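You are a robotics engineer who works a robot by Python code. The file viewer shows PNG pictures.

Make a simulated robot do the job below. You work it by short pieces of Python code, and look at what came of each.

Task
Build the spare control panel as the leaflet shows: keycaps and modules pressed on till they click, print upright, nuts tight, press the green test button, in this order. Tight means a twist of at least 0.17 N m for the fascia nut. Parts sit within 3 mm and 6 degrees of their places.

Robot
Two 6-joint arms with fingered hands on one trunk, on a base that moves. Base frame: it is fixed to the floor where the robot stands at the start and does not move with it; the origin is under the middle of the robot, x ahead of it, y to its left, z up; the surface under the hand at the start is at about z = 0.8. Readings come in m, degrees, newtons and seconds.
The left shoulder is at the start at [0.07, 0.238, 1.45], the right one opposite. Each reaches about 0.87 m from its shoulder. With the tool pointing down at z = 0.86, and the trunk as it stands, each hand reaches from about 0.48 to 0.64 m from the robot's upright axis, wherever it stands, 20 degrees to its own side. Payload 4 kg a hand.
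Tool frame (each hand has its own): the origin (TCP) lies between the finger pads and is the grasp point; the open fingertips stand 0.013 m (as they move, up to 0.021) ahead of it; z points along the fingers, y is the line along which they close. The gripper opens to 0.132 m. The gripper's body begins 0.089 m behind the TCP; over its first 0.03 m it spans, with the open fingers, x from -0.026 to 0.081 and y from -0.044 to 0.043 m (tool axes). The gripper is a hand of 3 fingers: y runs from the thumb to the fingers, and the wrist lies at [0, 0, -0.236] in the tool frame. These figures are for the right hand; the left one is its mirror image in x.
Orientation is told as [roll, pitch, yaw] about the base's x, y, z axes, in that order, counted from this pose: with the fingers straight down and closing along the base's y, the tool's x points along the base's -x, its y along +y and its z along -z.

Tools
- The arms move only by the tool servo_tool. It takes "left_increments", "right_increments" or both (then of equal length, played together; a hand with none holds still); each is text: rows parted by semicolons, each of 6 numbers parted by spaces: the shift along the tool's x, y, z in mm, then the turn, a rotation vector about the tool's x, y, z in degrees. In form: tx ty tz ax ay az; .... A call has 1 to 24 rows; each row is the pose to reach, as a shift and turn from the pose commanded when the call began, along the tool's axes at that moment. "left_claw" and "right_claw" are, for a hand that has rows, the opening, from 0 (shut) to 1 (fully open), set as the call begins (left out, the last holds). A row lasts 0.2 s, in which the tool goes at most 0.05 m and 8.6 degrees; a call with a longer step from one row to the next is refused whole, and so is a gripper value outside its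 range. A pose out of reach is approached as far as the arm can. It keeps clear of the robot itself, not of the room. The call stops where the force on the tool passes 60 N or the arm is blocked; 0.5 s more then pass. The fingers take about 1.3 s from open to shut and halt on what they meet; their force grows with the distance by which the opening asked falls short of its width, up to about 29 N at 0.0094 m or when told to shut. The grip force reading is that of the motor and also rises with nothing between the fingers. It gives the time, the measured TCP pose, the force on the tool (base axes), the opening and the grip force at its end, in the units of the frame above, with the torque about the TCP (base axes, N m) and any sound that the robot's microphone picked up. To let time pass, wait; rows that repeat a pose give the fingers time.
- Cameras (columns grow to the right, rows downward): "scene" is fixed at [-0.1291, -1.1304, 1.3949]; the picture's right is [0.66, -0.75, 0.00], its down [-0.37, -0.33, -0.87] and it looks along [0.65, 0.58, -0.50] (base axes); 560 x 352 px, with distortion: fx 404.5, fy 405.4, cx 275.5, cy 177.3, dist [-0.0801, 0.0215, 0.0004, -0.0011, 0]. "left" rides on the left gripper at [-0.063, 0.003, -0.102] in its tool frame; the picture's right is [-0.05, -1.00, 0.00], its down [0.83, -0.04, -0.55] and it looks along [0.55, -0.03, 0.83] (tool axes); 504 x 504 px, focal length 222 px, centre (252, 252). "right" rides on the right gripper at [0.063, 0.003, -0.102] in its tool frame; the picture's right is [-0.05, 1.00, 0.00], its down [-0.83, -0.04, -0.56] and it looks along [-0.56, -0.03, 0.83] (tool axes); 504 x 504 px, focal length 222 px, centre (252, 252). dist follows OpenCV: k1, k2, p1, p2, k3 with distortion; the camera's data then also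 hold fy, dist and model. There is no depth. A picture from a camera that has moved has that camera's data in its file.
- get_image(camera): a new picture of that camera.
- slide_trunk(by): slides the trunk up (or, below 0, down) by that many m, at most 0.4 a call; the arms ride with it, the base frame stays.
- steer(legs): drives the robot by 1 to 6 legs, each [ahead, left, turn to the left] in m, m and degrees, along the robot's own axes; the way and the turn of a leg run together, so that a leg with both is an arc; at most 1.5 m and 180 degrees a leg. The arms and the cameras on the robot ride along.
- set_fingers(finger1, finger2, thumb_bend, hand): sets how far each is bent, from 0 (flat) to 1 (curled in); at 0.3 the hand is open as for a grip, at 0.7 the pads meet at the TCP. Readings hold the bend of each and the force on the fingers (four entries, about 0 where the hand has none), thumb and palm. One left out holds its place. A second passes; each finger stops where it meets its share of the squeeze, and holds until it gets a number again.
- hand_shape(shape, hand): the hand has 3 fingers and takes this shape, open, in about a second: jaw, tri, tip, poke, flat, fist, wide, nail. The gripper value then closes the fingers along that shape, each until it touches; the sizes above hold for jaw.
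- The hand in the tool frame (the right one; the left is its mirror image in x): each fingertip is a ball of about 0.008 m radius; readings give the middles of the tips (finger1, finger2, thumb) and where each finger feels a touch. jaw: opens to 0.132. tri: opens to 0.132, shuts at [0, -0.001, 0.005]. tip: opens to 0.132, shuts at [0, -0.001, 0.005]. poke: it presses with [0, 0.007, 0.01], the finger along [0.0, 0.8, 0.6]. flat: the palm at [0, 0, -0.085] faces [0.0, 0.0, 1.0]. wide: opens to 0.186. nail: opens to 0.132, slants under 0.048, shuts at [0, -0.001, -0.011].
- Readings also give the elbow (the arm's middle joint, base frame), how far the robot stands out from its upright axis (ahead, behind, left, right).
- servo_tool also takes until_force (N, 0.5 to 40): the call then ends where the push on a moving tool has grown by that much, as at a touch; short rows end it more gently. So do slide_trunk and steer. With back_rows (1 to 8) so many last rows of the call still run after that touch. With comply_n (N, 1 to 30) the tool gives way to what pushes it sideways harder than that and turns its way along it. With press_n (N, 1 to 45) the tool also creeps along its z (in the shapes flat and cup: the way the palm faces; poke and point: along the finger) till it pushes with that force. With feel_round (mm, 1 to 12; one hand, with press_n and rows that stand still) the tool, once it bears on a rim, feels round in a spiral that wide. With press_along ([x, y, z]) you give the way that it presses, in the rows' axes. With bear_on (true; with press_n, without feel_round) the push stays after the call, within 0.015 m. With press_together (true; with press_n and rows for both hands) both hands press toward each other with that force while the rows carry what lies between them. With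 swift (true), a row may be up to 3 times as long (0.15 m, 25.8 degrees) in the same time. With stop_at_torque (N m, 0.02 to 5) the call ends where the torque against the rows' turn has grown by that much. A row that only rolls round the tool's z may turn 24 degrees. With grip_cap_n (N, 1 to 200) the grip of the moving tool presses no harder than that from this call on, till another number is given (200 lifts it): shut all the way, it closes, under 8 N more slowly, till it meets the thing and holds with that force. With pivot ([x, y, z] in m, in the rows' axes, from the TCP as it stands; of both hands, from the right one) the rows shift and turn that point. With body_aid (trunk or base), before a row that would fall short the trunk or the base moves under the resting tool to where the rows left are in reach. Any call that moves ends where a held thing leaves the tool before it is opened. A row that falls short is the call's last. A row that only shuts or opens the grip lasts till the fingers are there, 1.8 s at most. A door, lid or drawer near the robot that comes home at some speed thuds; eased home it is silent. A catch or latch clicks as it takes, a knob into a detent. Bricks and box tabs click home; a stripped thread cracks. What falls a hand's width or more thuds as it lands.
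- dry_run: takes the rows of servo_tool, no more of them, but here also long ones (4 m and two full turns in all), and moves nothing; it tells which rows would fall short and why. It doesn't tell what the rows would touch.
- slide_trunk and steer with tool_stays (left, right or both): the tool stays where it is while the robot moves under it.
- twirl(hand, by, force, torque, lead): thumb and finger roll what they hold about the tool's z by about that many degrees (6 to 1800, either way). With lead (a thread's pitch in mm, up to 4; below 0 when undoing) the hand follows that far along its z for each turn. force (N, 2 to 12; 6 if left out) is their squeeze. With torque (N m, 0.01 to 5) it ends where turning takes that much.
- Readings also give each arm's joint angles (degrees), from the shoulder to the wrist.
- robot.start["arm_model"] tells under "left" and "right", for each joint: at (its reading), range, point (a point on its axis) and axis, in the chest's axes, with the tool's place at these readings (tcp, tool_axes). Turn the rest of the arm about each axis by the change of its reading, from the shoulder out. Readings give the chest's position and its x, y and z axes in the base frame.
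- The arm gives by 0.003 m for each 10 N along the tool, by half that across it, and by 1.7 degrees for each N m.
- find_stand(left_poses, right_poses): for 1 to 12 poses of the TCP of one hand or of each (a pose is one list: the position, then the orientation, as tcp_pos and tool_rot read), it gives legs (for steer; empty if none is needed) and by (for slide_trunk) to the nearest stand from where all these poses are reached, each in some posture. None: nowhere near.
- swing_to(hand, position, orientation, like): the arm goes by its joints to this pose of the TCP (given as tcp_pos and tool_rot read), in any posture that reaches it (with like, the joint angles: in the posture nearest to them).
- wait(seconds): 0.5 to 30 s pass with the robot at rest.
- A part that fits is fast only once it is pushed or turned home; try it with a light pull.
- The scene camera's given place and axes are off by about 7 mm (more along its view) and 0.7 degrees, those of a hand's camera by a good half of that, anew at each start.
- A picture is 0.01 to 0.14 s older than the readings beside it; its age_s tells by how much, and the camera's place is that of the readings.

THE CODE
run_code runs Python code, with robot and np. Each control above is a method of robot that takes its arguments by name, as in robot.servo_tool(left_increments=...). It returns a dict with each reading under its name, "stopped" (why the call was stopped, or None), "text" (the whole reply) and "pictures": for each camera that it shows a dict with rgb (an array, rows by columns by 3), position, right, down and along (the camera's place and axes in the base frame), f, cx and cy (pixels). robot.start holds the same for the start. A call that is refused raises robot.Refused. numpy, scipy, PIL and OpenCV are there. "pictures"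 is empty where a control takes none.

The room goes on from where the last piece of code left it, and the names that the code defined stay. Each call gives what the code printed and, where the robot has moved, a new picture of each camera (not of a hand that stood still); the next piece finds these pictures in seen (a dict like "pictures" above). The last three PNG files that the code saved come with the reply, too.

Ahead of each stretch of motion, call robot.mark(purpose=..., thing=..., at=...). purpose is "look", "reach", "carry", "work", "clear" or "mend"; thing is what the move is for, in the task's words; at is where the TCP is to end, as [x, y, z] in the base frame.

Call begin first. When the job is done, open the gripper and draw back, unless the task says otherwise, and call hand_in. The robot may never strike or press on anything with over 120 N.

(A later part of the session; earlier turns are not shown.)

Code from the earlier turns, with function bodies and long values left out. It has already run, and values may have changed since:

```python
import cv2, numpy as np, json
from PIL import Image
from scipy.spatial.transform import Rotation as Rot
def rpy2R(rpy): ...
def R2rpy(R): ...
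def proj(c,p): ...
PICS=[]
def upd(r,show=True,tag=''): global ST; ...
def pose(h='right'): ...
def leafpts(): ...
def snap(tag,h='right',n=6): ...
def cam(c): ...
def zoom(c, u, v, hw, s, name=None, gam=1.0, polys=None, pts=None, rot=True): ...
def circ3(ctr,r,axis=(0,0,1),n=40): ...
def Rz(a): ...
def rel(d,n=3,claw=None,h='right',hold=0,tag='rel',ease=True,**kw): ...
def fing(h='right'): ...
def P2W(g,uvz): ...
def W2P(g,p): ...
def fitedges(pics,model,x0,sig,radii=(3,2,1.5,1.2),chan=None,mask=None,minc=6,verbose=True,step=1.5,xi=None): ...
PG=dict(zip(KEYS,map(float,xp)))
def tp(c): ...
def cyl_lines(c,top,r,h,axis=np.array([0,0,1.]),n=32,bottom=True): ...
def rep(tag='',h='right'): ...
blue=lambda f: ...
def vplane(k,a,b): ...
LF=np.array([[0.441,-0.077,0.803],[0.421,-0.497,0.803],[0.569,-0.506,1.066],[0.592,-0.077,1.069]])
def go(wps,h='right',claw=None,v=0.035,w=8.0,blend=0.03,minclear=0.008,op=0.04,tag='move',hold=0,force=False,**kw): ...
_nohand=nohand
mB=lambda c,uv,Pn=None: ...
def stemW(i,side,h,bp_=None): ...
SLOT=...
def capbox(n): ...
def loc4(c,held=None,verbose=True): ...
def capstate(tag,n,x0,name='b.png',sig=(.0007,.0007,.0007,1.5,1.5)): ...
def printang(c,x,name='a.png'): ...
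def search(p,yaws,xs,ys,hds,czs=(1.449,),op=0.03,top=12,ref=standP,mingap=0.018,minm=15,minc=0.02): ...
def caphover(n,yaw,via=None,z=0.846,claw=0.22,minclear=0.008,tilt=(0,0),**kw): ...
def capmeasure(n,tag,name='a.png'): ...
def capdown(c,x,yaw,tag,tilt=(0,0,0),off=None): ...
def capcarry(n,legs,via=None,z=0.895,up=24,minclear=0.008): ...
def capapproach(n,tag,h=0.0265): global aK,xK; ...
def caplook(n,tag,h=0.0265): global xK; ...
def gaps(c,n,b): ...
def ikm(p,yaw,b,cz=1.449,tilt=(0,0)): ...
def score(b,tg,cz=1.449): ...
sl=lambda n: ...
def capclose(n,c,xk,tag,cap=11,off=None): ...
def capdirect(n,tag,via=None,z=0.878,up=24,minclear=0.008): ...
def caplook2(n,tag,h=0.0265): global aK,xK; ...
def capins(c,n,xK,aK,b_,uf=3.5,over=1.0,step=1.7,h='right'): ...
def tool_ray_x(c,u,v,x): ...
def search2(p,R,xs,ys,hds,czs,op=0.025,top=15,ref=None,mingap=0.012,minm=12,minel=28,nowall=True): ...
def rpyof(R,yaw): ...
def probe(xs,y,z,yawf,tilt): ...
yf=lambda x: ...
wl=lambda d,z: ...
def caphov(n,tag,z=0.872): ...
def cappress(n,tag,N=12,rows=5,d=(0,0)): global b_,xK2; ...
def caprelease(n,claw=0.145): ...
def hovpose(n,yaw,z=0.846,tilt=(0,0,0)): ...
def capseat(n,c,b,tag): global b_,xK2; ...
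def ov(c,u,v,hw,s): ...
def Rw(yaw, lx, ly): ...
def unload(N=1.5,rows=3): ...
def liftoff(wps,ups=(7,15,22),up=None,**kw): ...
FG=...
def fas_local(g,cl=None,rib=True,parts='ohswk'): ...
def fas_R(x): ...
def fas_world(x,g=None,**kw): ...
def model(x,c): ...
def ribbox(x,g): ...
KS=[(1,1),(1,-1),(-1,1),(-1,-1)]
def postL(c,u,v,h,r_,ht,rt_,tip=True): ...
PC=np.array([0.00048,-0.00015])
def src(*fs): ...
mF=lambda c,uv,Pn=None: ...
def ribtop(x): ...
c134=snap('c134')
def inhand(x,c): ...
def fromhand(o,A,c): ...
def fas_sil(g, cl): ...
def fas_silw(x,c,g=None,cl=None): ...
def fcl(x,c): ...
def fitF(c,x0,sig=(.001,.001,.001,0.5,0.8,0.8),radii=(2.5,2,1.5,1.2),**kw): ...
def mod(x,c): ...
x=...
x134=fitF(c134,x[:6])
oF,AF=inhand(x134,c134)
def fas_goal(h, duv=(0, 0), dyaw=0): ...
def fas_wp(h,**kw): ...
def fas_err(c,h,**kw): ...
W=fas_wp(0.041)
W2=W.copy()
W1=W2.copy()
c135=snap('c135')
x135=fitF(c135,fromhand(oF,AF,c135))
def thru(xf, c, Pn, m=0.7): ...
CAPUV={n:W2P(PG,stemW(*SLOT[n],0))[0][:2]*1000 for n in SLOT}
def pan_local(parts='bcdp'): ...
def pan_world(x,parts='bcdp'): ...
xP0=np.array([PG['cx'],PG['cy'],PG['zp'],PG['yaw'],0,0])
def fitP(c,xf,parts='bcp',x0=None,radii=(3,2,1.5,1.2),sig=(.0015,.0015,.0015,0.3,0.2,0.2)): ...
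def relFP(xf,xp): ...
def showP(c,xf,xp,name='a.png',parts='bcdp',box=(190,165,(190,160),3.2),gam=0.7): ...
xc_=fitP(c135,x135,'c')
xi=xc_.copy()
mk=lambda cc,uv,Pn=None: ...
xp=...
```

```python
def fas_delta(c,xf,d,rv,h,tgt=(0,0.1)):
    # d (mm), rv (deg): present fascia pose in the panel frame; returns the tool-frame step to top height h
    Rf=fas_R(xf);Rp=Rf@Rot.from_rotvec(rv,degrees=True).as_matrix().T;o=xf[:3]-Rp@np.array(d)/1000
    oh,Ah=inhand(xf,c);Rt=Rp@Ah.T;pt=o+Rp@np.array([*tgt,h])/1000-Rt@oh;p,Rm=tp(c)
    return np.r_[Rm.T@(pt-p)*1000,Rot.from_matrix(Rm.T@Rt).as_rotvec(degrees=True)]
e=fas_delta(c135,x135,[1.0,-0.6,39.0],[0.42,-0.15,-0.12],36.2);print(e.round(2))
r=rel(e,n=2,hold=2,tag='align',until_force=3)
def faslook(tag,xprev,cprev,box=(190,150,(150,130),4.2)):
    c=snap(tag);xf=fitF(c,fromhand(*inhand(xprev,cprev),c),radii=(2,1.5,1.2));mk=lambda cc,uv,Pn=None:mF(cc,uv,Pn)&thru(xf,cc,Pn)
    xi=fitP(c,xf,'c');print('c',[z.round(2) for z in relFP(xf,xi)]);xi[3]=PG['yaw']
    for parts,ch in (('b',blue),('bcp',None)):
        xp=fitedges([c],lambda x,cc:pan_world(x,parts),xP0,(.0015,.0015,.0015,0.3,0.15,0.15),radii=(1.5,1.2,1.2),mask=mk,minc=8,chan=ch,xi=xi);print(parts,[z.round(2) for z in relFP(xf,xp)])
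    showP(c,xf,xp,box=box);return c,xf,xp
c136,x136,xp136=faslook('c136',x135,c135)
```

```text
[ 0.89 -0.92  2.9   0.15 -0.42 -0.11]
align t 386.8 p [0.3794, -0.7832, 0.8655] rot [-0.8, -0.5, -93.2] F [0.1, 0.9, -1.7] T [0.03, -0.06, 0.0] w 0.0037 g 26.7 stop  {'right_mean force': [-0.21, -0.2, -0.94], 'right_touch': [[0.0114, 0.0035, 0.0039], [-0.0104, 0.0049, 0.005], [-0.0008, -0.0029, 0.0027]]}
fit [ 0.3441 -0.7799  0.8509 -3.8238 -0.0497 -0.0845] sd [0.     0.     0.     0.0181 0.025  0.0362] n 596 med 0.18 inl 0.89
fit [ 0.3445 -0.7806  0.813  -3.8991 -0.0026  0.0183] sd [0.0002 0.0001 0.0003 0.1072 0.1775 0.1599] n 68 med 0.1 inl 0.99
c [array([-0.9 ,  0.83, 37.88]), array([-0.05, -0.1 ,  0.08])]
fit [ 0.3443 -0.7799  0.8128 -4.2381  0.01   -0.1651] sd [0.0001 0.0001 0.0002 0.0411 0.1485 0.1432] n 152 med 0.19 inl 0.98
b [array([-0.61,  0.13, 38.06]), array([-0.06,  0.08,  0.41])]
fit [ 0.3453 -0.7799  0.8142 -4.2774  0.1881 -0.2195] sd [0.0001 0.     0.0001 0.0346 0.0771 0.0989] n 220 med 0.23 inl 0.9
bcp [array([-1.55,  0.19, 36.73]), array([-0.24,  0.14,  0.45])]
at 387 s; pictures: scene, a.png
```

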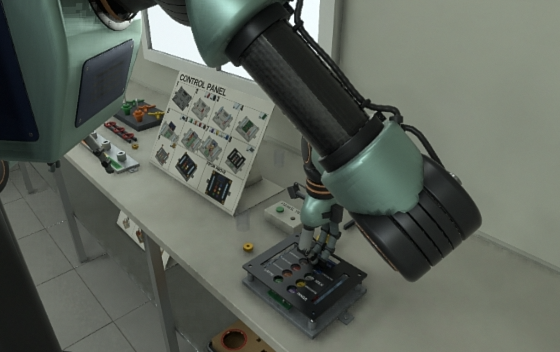

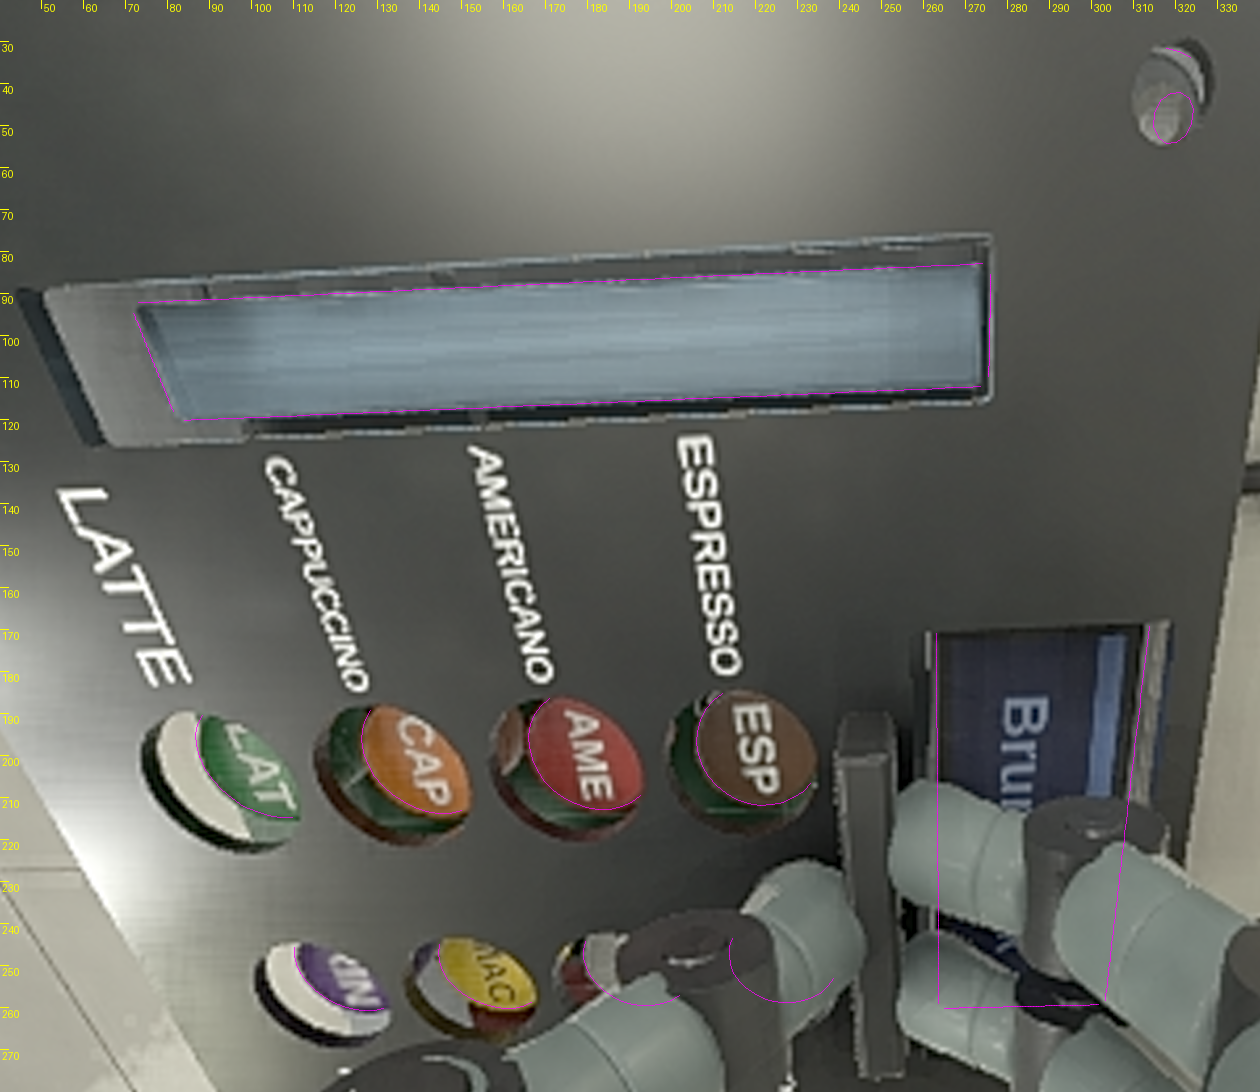

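```python
e1=fas_delta(c136,x136,[-0.65,0.3,37.9],[-0.05,0,0.28],36.0);e2=fas_delta(c136,x136,[-0.65,0.3,37.9],[-0.05,0,0.28],32.2);print(e1.round(2),e2.round(2))
rows=[e1,e1+(e2-e1)*0.4,e1+(e2-e1)*0.75,e2,e2,e2]
r=robot.servo_tool(right_increments=';'.join(' '.join('%.2f'%z for z in x) for x in rows),until_force=2.5);upd(r,False);rep('lower','right')
c137,x137,xp137=faslook('c137',x136,c136)
```

```text
[-0.38  0.67  1.89  0.    0.05  0.28] [-0.35  0.73  5.69  0.    0.05  0.28]
lower t 388.2 p [0.3811, -0.7837, 0.8601] rot [-0.9, -0.4, -93.8] F [-0.9, 0.1, -1.7] T [-0.03, -0.04, 0.01] w 0.0037 g 26.2 stop  {'right_mean force': [0.31, 0.29, -0.95], 'right_touch': [[0.0117, 0.0041, 0.0032], [-0.011, 0.004, 0.0058], [0.0003, -0.0029, 0.003]]}
fit [ 0.3458 -0.78    0.8455 -4.4304  0.0557 -0.0386] sd [0.     0.     0.     0.0189 0.0262 0.0392] n 601 med 0.24 inl 0.78
fit [ 0.345  -0.7802  0.8131 -4.0534 -0.0931  0.3158] sd [0.0002 0.0001 0.0003 0.0921 0.1878 0.1537] n 97 med 0.15 inl 0.94
c [array([ 0.13,  0.39, 32.39]), array([ 0.15, -0.35, -0.38])]
fit [ 0.3445 -0.7796  0.8122 -4.3404 -0.1317  0.0197] sd [0.0001 0.     0.0001 0.0357 0.0616 0.1155] n 199 med 0.09 inl 0.98
b [array([ 0.8 , -0.22, 33.28]), array([ 0.19, -0.06, -0.09])]
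fit [ 0.345  -0.7797  0.8126 -4.2373  0.0515  0.1435] sd [0.0001 0.     0.0001 0.0321 0.0537 0.0927] n 296 med 0.29 inl 0.72
bcp [array([ 0.22, -0.11, 32.96]), array([ 0.  , -0.18, -0.19])]
at 388 s; pictures: scene, right, a.png
```

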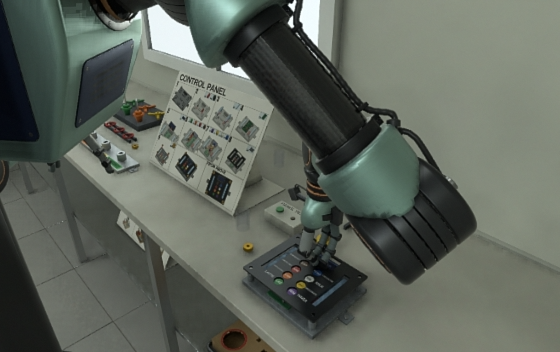

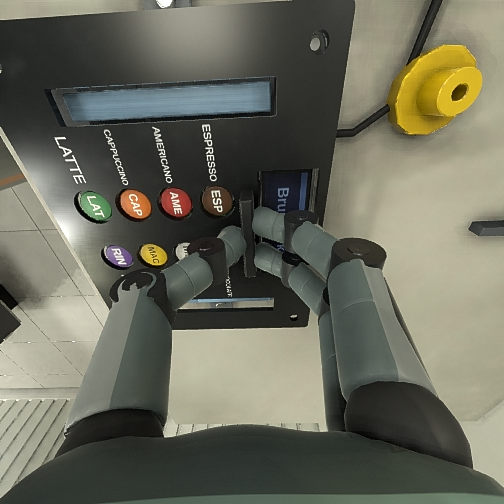

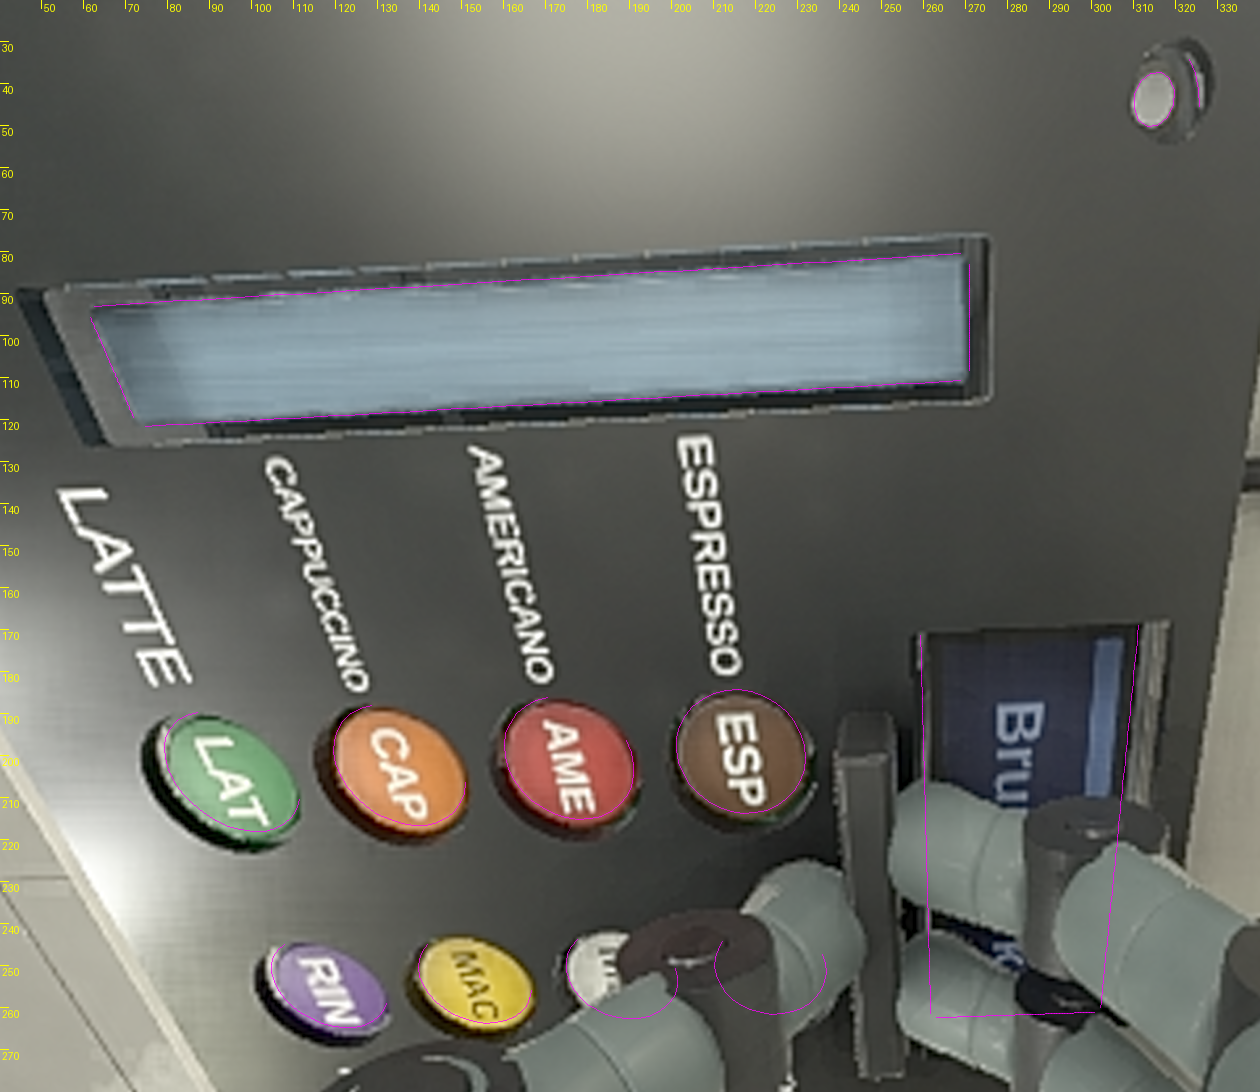

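```python
p0,R0=pose();dn=R0.T@[0,0,-1.]
rows=[np.r_[dn*z,0,0,0] for z in (1.5,3.2,4.8,6.2,7.0,7.0,7.0)]
r=robot.servo_tool(right_increments=';'.join(' '.join('%.2f'%z for z in x) for x in rows),until_force=2.5);upd(r,False);rep('lower','right');fing()
c138,x138,xp138=faslook('c138',x137,c137)
```

```text
lower t 389.8 p [0.3817, -0.783, 0.8526] rot [-0.9, -0.4, -93.8] F [0.6, 1.4, -0.9] T [0.01, -0.03, -0.01] w 0.0037 g 26.3 stop  {'right_mean force': [0.07, 0.42, -0.84], 'right_touch': [[0.0118, 0.0046, 0.0036], [-0.0115, 0.0046, 0.0056], [0.0004, -0.0032, 0.0036]]}
tips [[0.0128, 0.0087, 0.0042], [-0.0122, 0.0089, 0.0047], [-0.0006, -0.0089, 0.0033]] bend [0.7, 0.7, 0.69] ff [11.7, 12.0, 0.1, 0.1, 23.8, 0.1]
fit [  0.3874  -0.7479   0.8379 -98.2155  -0.6304  -0.6777] sd [0.     0.     0.     0.0211 0.0305 0.0418] n 580 med 0.34 inl 0.73
fit [ 0.3452 -0.7808  0.808  -4.3162 -0.0221 -0.278 ] sd [0.0006 0.0002 0.0005 0.1942 0.1735 0.1714] n 59 med 0.45 inl 0.69
c [array([39.28, 36.14, 29.72]), array([ -1.25,   0.23, -93.89])]
fit [ 0.3445 -0.7831  0.8114 -4.2401 -0.0026 -0.0116] sd [0.0006 0.0007 0.0012 0.2878 0.1493 0.1493] n 17 med 0.56 inl 0.65
b [array([39.65, 38.43, 26.48]), array([ -1.05,   0.01, -93.97])]
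fit [ 0.3456 -0.7802  0.8061 -4.4978 -0.1091 -0.1452] sd [0.0003 0.0002 0.0003 0.1452 0.1326 0.1328] n 48 med 0.67 inl 0.54
bcp [array([38.67, 35.55, 31.79]), array([ -1.07,   0.2 , -93.71])]
at 390 s; pictures: scene, right, a.png
```

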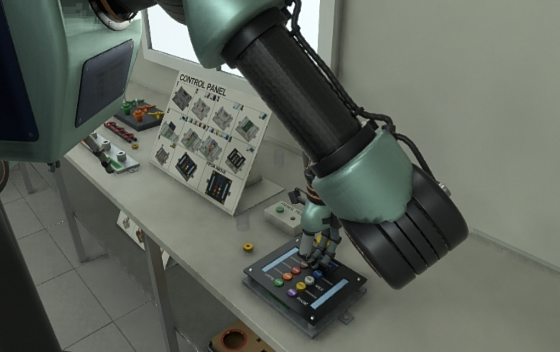

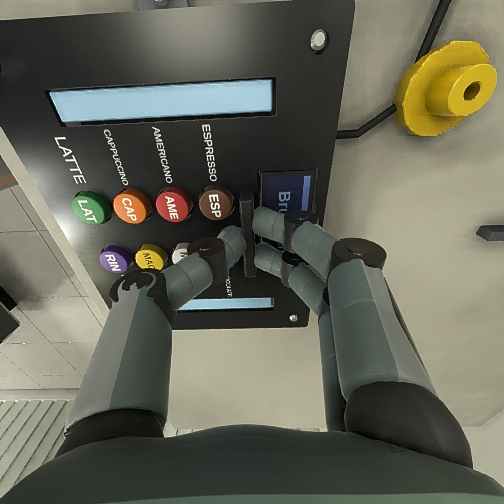

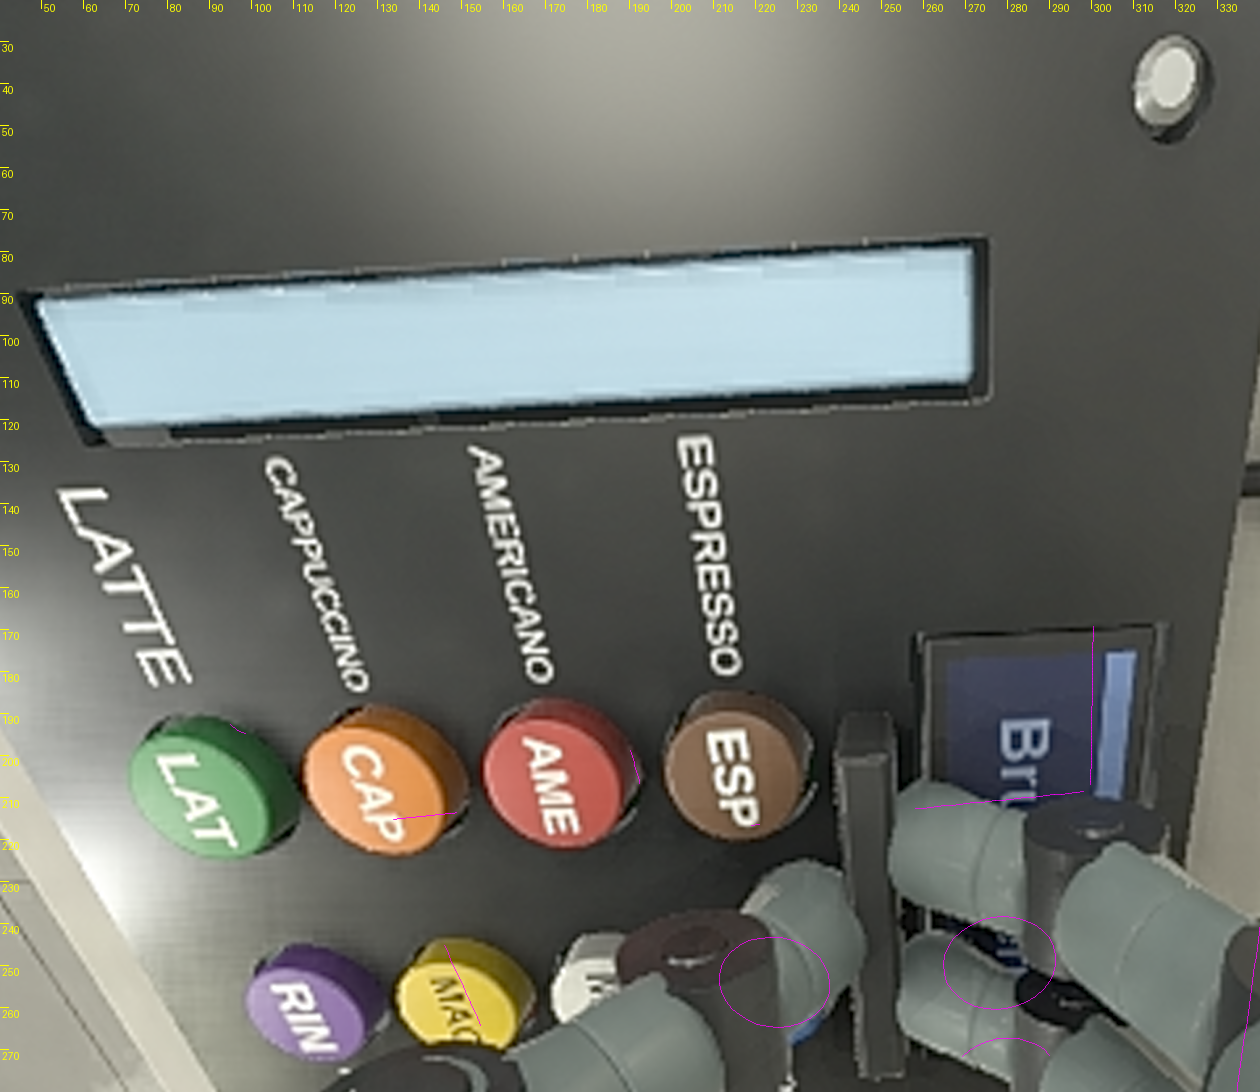

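```python
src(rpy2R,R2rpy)
R0=np.diag([-1.,1,-1])
print(rpy2R([0,0,0]),pose())
import types
used=set()
for n,v in list(globals().items()):
    if isinstance(v,types.FunctionType):
        def names(co):
            s=set(co.co_names)
            for k_ in co.co_consts:
                if isinstance(k_,types.CodeType): s|=names(k_)
            return s
        for g_ in names(v.__code__):
            if g_ in globals() and not callable(globals()[g_]) and not isinstance(globals()[g_],types.ModuleType): used.add(g_)
print(sorted(used))
PICS.pop()
c138,x138,xp138=faslook('c138',x137,c137)
```

```text
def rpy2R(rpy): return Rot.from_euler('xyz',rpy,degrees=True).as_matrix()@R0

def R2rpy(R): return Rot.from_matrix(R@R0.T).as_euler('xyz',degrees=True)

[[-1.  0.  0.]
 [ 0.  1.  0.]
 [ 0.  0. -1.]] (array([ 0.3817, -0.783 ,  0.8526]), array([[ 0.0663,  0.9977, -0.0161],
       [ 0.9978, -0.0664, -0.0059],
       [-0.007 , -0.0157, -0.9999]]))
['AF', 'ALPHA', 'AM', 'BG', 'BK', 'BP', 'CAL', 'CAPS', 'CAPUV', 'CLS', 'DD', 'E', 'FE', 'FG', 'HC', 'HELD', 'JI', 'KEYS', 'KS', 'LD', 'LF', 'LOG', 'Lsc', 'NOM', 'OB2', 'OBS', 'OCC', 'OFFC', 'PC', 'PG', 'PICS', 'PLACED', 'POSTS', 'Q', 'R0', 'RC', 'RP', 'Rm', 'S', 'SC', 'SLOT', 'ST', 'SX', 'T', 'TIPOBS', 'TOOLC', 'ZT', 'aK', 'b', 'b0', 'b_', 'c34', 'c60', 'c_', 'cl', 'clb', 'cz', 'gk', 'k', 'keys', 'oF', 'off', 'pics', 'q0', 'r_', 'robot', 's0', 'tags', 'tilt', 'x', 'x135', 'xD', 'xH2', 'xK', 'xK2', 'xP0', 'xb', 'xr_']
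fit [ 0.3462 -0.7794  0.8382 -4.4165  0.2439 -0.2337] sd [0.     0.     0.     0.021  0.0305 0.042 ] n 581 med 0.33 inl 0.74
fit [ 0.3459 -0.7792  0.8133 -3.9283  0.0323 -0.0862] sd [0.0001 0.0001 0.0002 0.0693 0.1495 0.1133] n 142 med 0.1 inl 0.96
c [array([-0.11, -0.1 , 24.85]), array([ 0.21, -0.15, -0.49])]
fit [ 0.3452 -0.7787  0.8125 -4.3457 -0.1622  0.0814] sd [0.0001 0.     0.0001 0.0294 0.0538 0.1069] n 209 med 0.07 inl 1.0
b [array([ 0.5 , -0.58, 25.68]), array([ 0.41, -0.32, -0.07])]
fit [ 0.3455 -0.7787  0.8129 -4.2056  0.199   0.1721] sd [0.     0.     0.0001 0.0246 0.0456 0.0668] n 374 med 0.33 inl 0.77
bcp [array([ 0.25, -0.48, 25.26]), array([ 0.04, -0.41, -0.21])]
at 390 s; pictures: a.png
```

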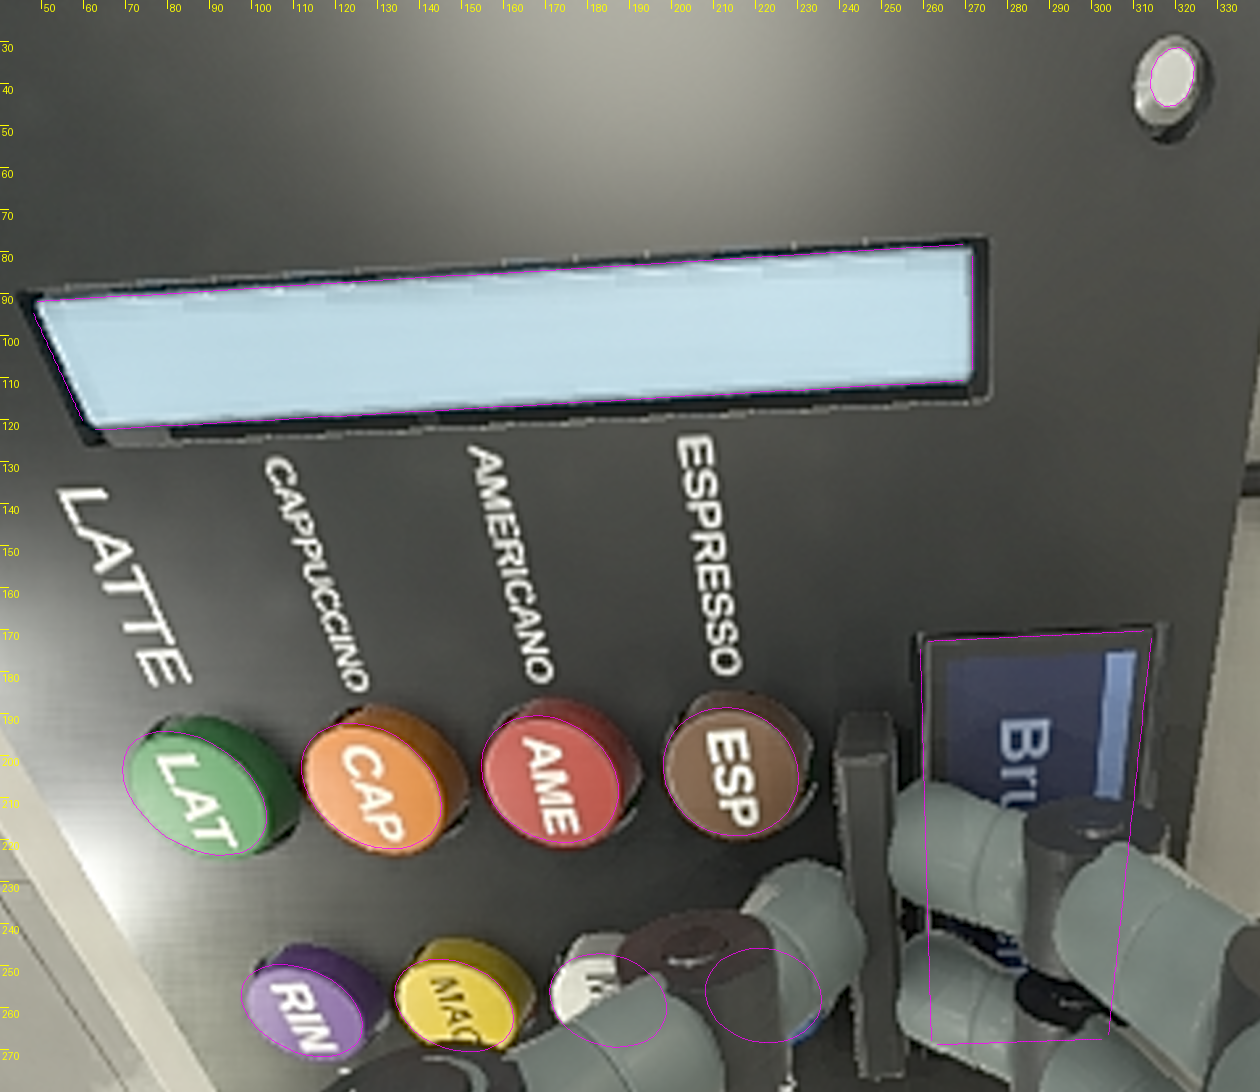

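```python
T={c['tag']:c for c in PICS}
NUTS={'A':(0.3546,-0.6168),'B':(0.570,-0.635),'C':(0.4686,0.046),'D':(0.543,-0.035)}
NV={}
for n,xy in NUTS.items():
    P=np.r_[xy,0.81];L=[]
    for c in PICS:
        if c['h']!='right': continue
        cm=cam(c);z=(P-cm['position'])@cm['along']
        if z<0.03:continue
        uv=proj(cm,np.array([P,P+[0.012,0,0],P-[0.012,0,0],P+[0,0.012,0],P-[0,0.012,0]]))
        if (uv>8).all() and (uv<496).all() and np.array(_nohand(c,uv)).all(): L.append((round(float(z),3),c['tag'],int(np.degrees(np.arccos((cm['position'][2]-P[2])/np.linalg.norm(cm['position']-P))))))
    NV[n]=sorted(L);print(n,NV[n][:16])
rows=[]
for n in NV:
    ims=[]
    for z,t,a in (NV[n]*5)[:5]:
        c=T[t];uv=proj(cam(c),np.r_[NUTS[n],0.808])[0];hw=0.022*222/z
        ims.append(np.array(zoom(c,uv[0],uv[1],hw,130/hw+1e-6,gam=0.8,polys=cyl_lines(c,np.r_[NUTS[n],0.813],0.011,0.012)))[:260,:260])
    rows.append(np.hstack(ims))
Image.fromarray(np.vstack(rows)).save('b.png')
```

```text
A [(0.123, 'c102', 44), (0.133, 'c101', 42), (0.138, 'c92', 42), (0.141, 'tb8', 43), (0.142, 'tb7', 43), (0.145, 'touch_bar', 39), (0.149, 'hover_bar', 38), (0.156, 'touch_buz', 51), (0.157, 'hover_buz', 48), (0.158, 'c86a', 34), (0.16, 'pull_buz', 50), (0.162, 'c120', 6), (0.165, 'c62', 38), (0.167, 'c124', 21), (0.167, 'carry_red', 11), (0.168, 'after_bar1', 34)]
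B [(0.14, 'grip_red', 53), (0.159, 'over_red', 47), (0.167, 'look_red', 6), (0.176, 'c77', 63), (0.178, 'c76', 63), (0.214, 'carry_red', 49), (0.226, 'c100', 40), (0.236, 'c103', 64), (0.238, 'c102', 64), (0.255, 'c115', 68), (0.257, 'c114', 68), (0.269, 'c113', 66), (0.318, 'standA2', 44), (0.341, 'c116', 62), (0.361, 'standA', 38)]
C [(0.169, 'near_bar2', 11), (0.175, 'c83', 55), (0.227, 'standB', 23), (0.28, 'c41', 69), (0.281, 'c40', 69), (0.299, 'c44', 66), (0.299, 'c45', 66), (0.303, 'over_pcb', 65)]
D [(0.167, 'near_bar2b', 37), (0.211, 'c83', 61), (0.212, 'c84', 61), (0.212, 'c84b', 61), (0.227, 'c42', 64), (0.229, 'c43', 64), (0.232, 'at_pcb', 64), (0.233, 'c41', 63), (0.234, 'c40', 63), (0.234, 'c82', 56), (0.241, 'c59', 64), (0.252, 'c44', 59), (0.252, 'c45', 59), (0.257, 'over_pcb', 58), (0.325, 'c117', 69), (0.37, 'leaflet', 55)]
at 390 s; pictures: b.png
```

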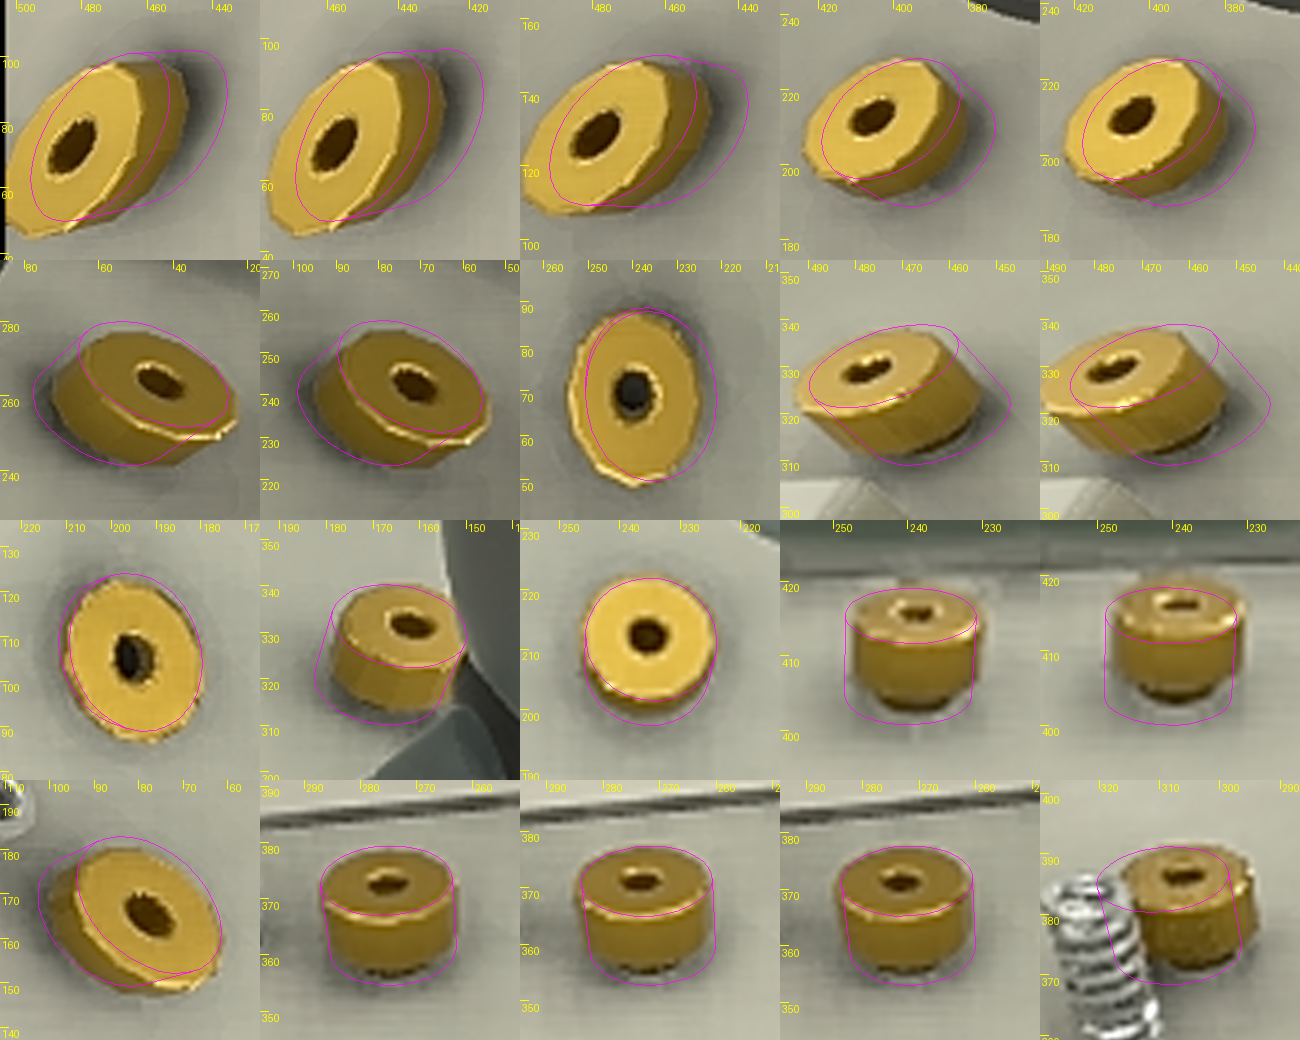

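```python
def nutL(c,top,rh=11.0,hh=10.0,ri=3.1,rc=7.5,H=14.5,axis=np.array([0,0,1.]),collar=True):
    Ls=cyl_lines(c,top,rh/1e3,hh/1e3,axis,n=48);Ls.append(circ3(top,ri/1e3,axis,n=17))
    if collar:
        o=cam(c)['position'];d=top-o;el=-(d@axis)/np.linalg.norm(d-axis*(d@axis))
        if el<0.62:
            l=cyl_lines(c,top-axis*0.001,rc/1e3,(H-1)/1e3,axis,n=32)[1];Ls.append(l[4:-4])
    return Ls
NF={}
for n in NV:
    tg=[t for z,t,a in NV[n] if z<0.26];pics_=[T[t] for t in tg]
    x0=np.r_[NUTS[n],0.8155];
    x1=fitedges(pics_,lambda x,c:nutL(c,x,collar=False),x0,[.003,.003,.002],radii=(7,6,5,4,3,2),mask=mB,verbose=False)
    def mod(x,c): i=tg.index(c['tag']);return nutL(c,x[:3]+x[8+3*i:][:3],*x[3:8])
    x=fitedges(pics_,mod,np.r_[x1,11,10,3.1,7.5,14.5,np.zeros(3*len(tg))],np.r_[.003,.003,.002,.5,1,.5,1,1,np.full(3*len(tg),0.001)],radii=(3,2,1.5,1.2,1.2),mask=mB,verbose=False)
    print(n,x[:3].round(4),x[3:8].round(2));NF[n]=(x,mod,tg)
rows=[]
for n in NV:
    ims=[];x,_,tg=NF[n]
    for t in ((tg[:2]+tg[-3:]) if n=='A' else tg*2)[:5]:
        c=T[t];i=tg.index(t);top=x[:3]+x[8+3*i:][:3];uv=proj(cam(c),top-[0,0,0.006])[0];hw=0.02*222/((top-cam(c)['position'])@cam(c)['along'])
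        ims.append(np.array(zoom(c,uv[0],uv[1],hw,130/hw+1e-6,gam=0.8,polys=nutL(c,top,*x[3:8])))[:260,:260])
    rows.append(np.hstack(ims))
Image.fromarray(np.vstack(rows)).save('b.png')
```

```text
Traceback (most recent call last):
  File "code93", line 4, in <lambda>
    mB=lambda c,uv,Pn=None:_nohand(c,uv)
                           ~~~~~~~^^^^^^
  File "code25", line 19, in nohand
    m=handmask(c);i=np.clip(uv.round().astype(int),0,503);return m[i[:,1],i[:,0]]==0
  File "code25", line 6, in handmask
    m=np.zeros((504,504),np.uint8);tp=proj(cam(c),tipsW(c));y=np.abs(c['tips'][:,1])*1000
                                                  ~~~~~^^^
  File "code17", line 2, in tipsW
    def tipsW(c): return c['p']+c['tips']@c['R'].T
                         ~^^^^^
KeyError: 'p'
at 390 s; pictures: none, as the robot has not moved
```

```python
T={c['tag']:c for c in PICS if c['h']=='right'}
NF={}
for n in NV:
    tg=list(dict.fromkeys(t for z,t,a in NV[n] if z<0.26));pics_=[T[t] for t in tg]
    x0=np.r_[NUTS[n],0.8155];
    x1=fitedges(pics_,lambda x,c:nutL(c,x,collar=False),x0,[.003,.003,.002],radii=(7,6,5,4,3,2),mask=mB,verbose=False)
    col={t:(lambda d:-d[2]/np.hypot(*d[:2])<0.6)(x1-cam(T[t])['position']) for t in tg}
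    def mod(x,c): i=tg.index(c['tag']);return nutL(c,x[:3]+x[8+3*i:][:3],*x[3:8],collar=col[c['tag']])
    x=fitedges(pics_,mod,np.r_[x1,11,10,3.1,7.5,14.5,np.zeros(3*len(tg))],np.r_[.003,.003,.002,.5,1,.5,1,1,np.full(3*len(tg),0.001)],radii=(3,2,1.5,1.2,1.2),mask=mB,verbose=False)
    print(n,x[:3].round(4),x[3:8].round(2));NF[n]=(x,mod,tg)
rows=[]
for n in NV:
    ims=[];x,_,tg=NF[n]
    for t in ((tg[:2]+tg[-3:]) if n=='A' else tg*2)[:5]:
        c=T[t];i=tg.index(t);top=x[:3]+x[8+3*i:][:3];uv=proj(cam(c),top-[0,0,0.006])[0];hw=0.02*222/((top-cam(c)['position'])@cam(c)['along'])
        ims.append(np.array(zoom(c,uv[0],uv[1],hw,130/hw+1e-6,gam=0.8,polys=nutL(c,top,*x[3:8])))[:260,:260])
    rows.append(np.hstack(ims))
Image.fromarray(np.vstack(rows)).save('b.png')
```

```text
A [ 0.3546 -0.6136  0.8138] [10.87  8.43  3.41  7.5  14.5 ]
B [ 0.5688 -0.6324  0.8136] [11.07  7.97  3.14  6.07 12.49]
C [0.4683 0.0473 0.8139] [10.82  8.15  3.28  7.5  14.5 ]
D [ 0.5439 -0.0321  0.8134] [11.1   8.02  2.88  5.92 12.55]
at 390 s; pictures: b.png
```

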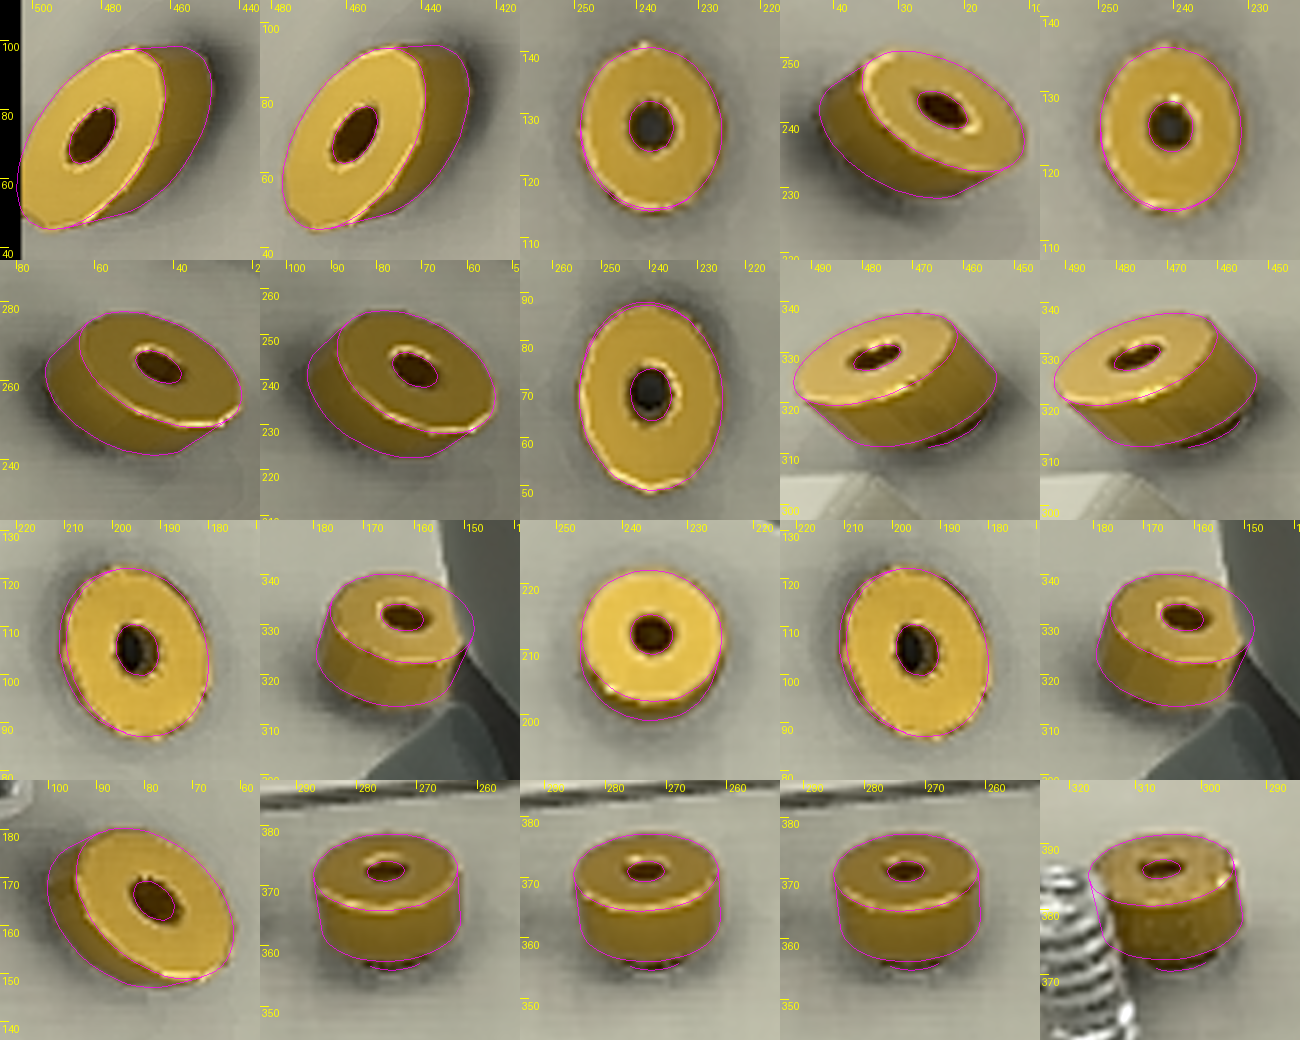

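```python
print([ (c['tag'],c['h']) for c in PICS if 'leaf' in c['tag']]);print(LF);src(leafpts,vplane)
c=T['leaflet'];Image.fromarray(c['rgb']).resize((1260,1260),Image.BICUBIC).save('a.png')
```

```text
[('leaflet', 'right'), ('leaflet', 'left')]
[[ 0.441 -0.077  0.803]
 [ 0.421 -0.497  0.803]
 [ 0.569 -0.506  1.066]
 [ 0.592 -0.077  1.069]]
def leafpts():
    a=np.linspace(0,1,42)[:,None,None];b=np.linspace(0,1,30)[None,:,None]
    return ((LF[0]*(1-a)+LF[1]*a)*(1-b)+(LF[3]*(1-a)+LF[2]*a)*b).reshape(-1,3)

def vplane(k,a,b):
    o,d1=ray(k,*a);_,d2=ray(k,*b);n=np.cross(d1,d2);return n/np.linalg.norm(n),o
at 390 s; pictures: a.png
```

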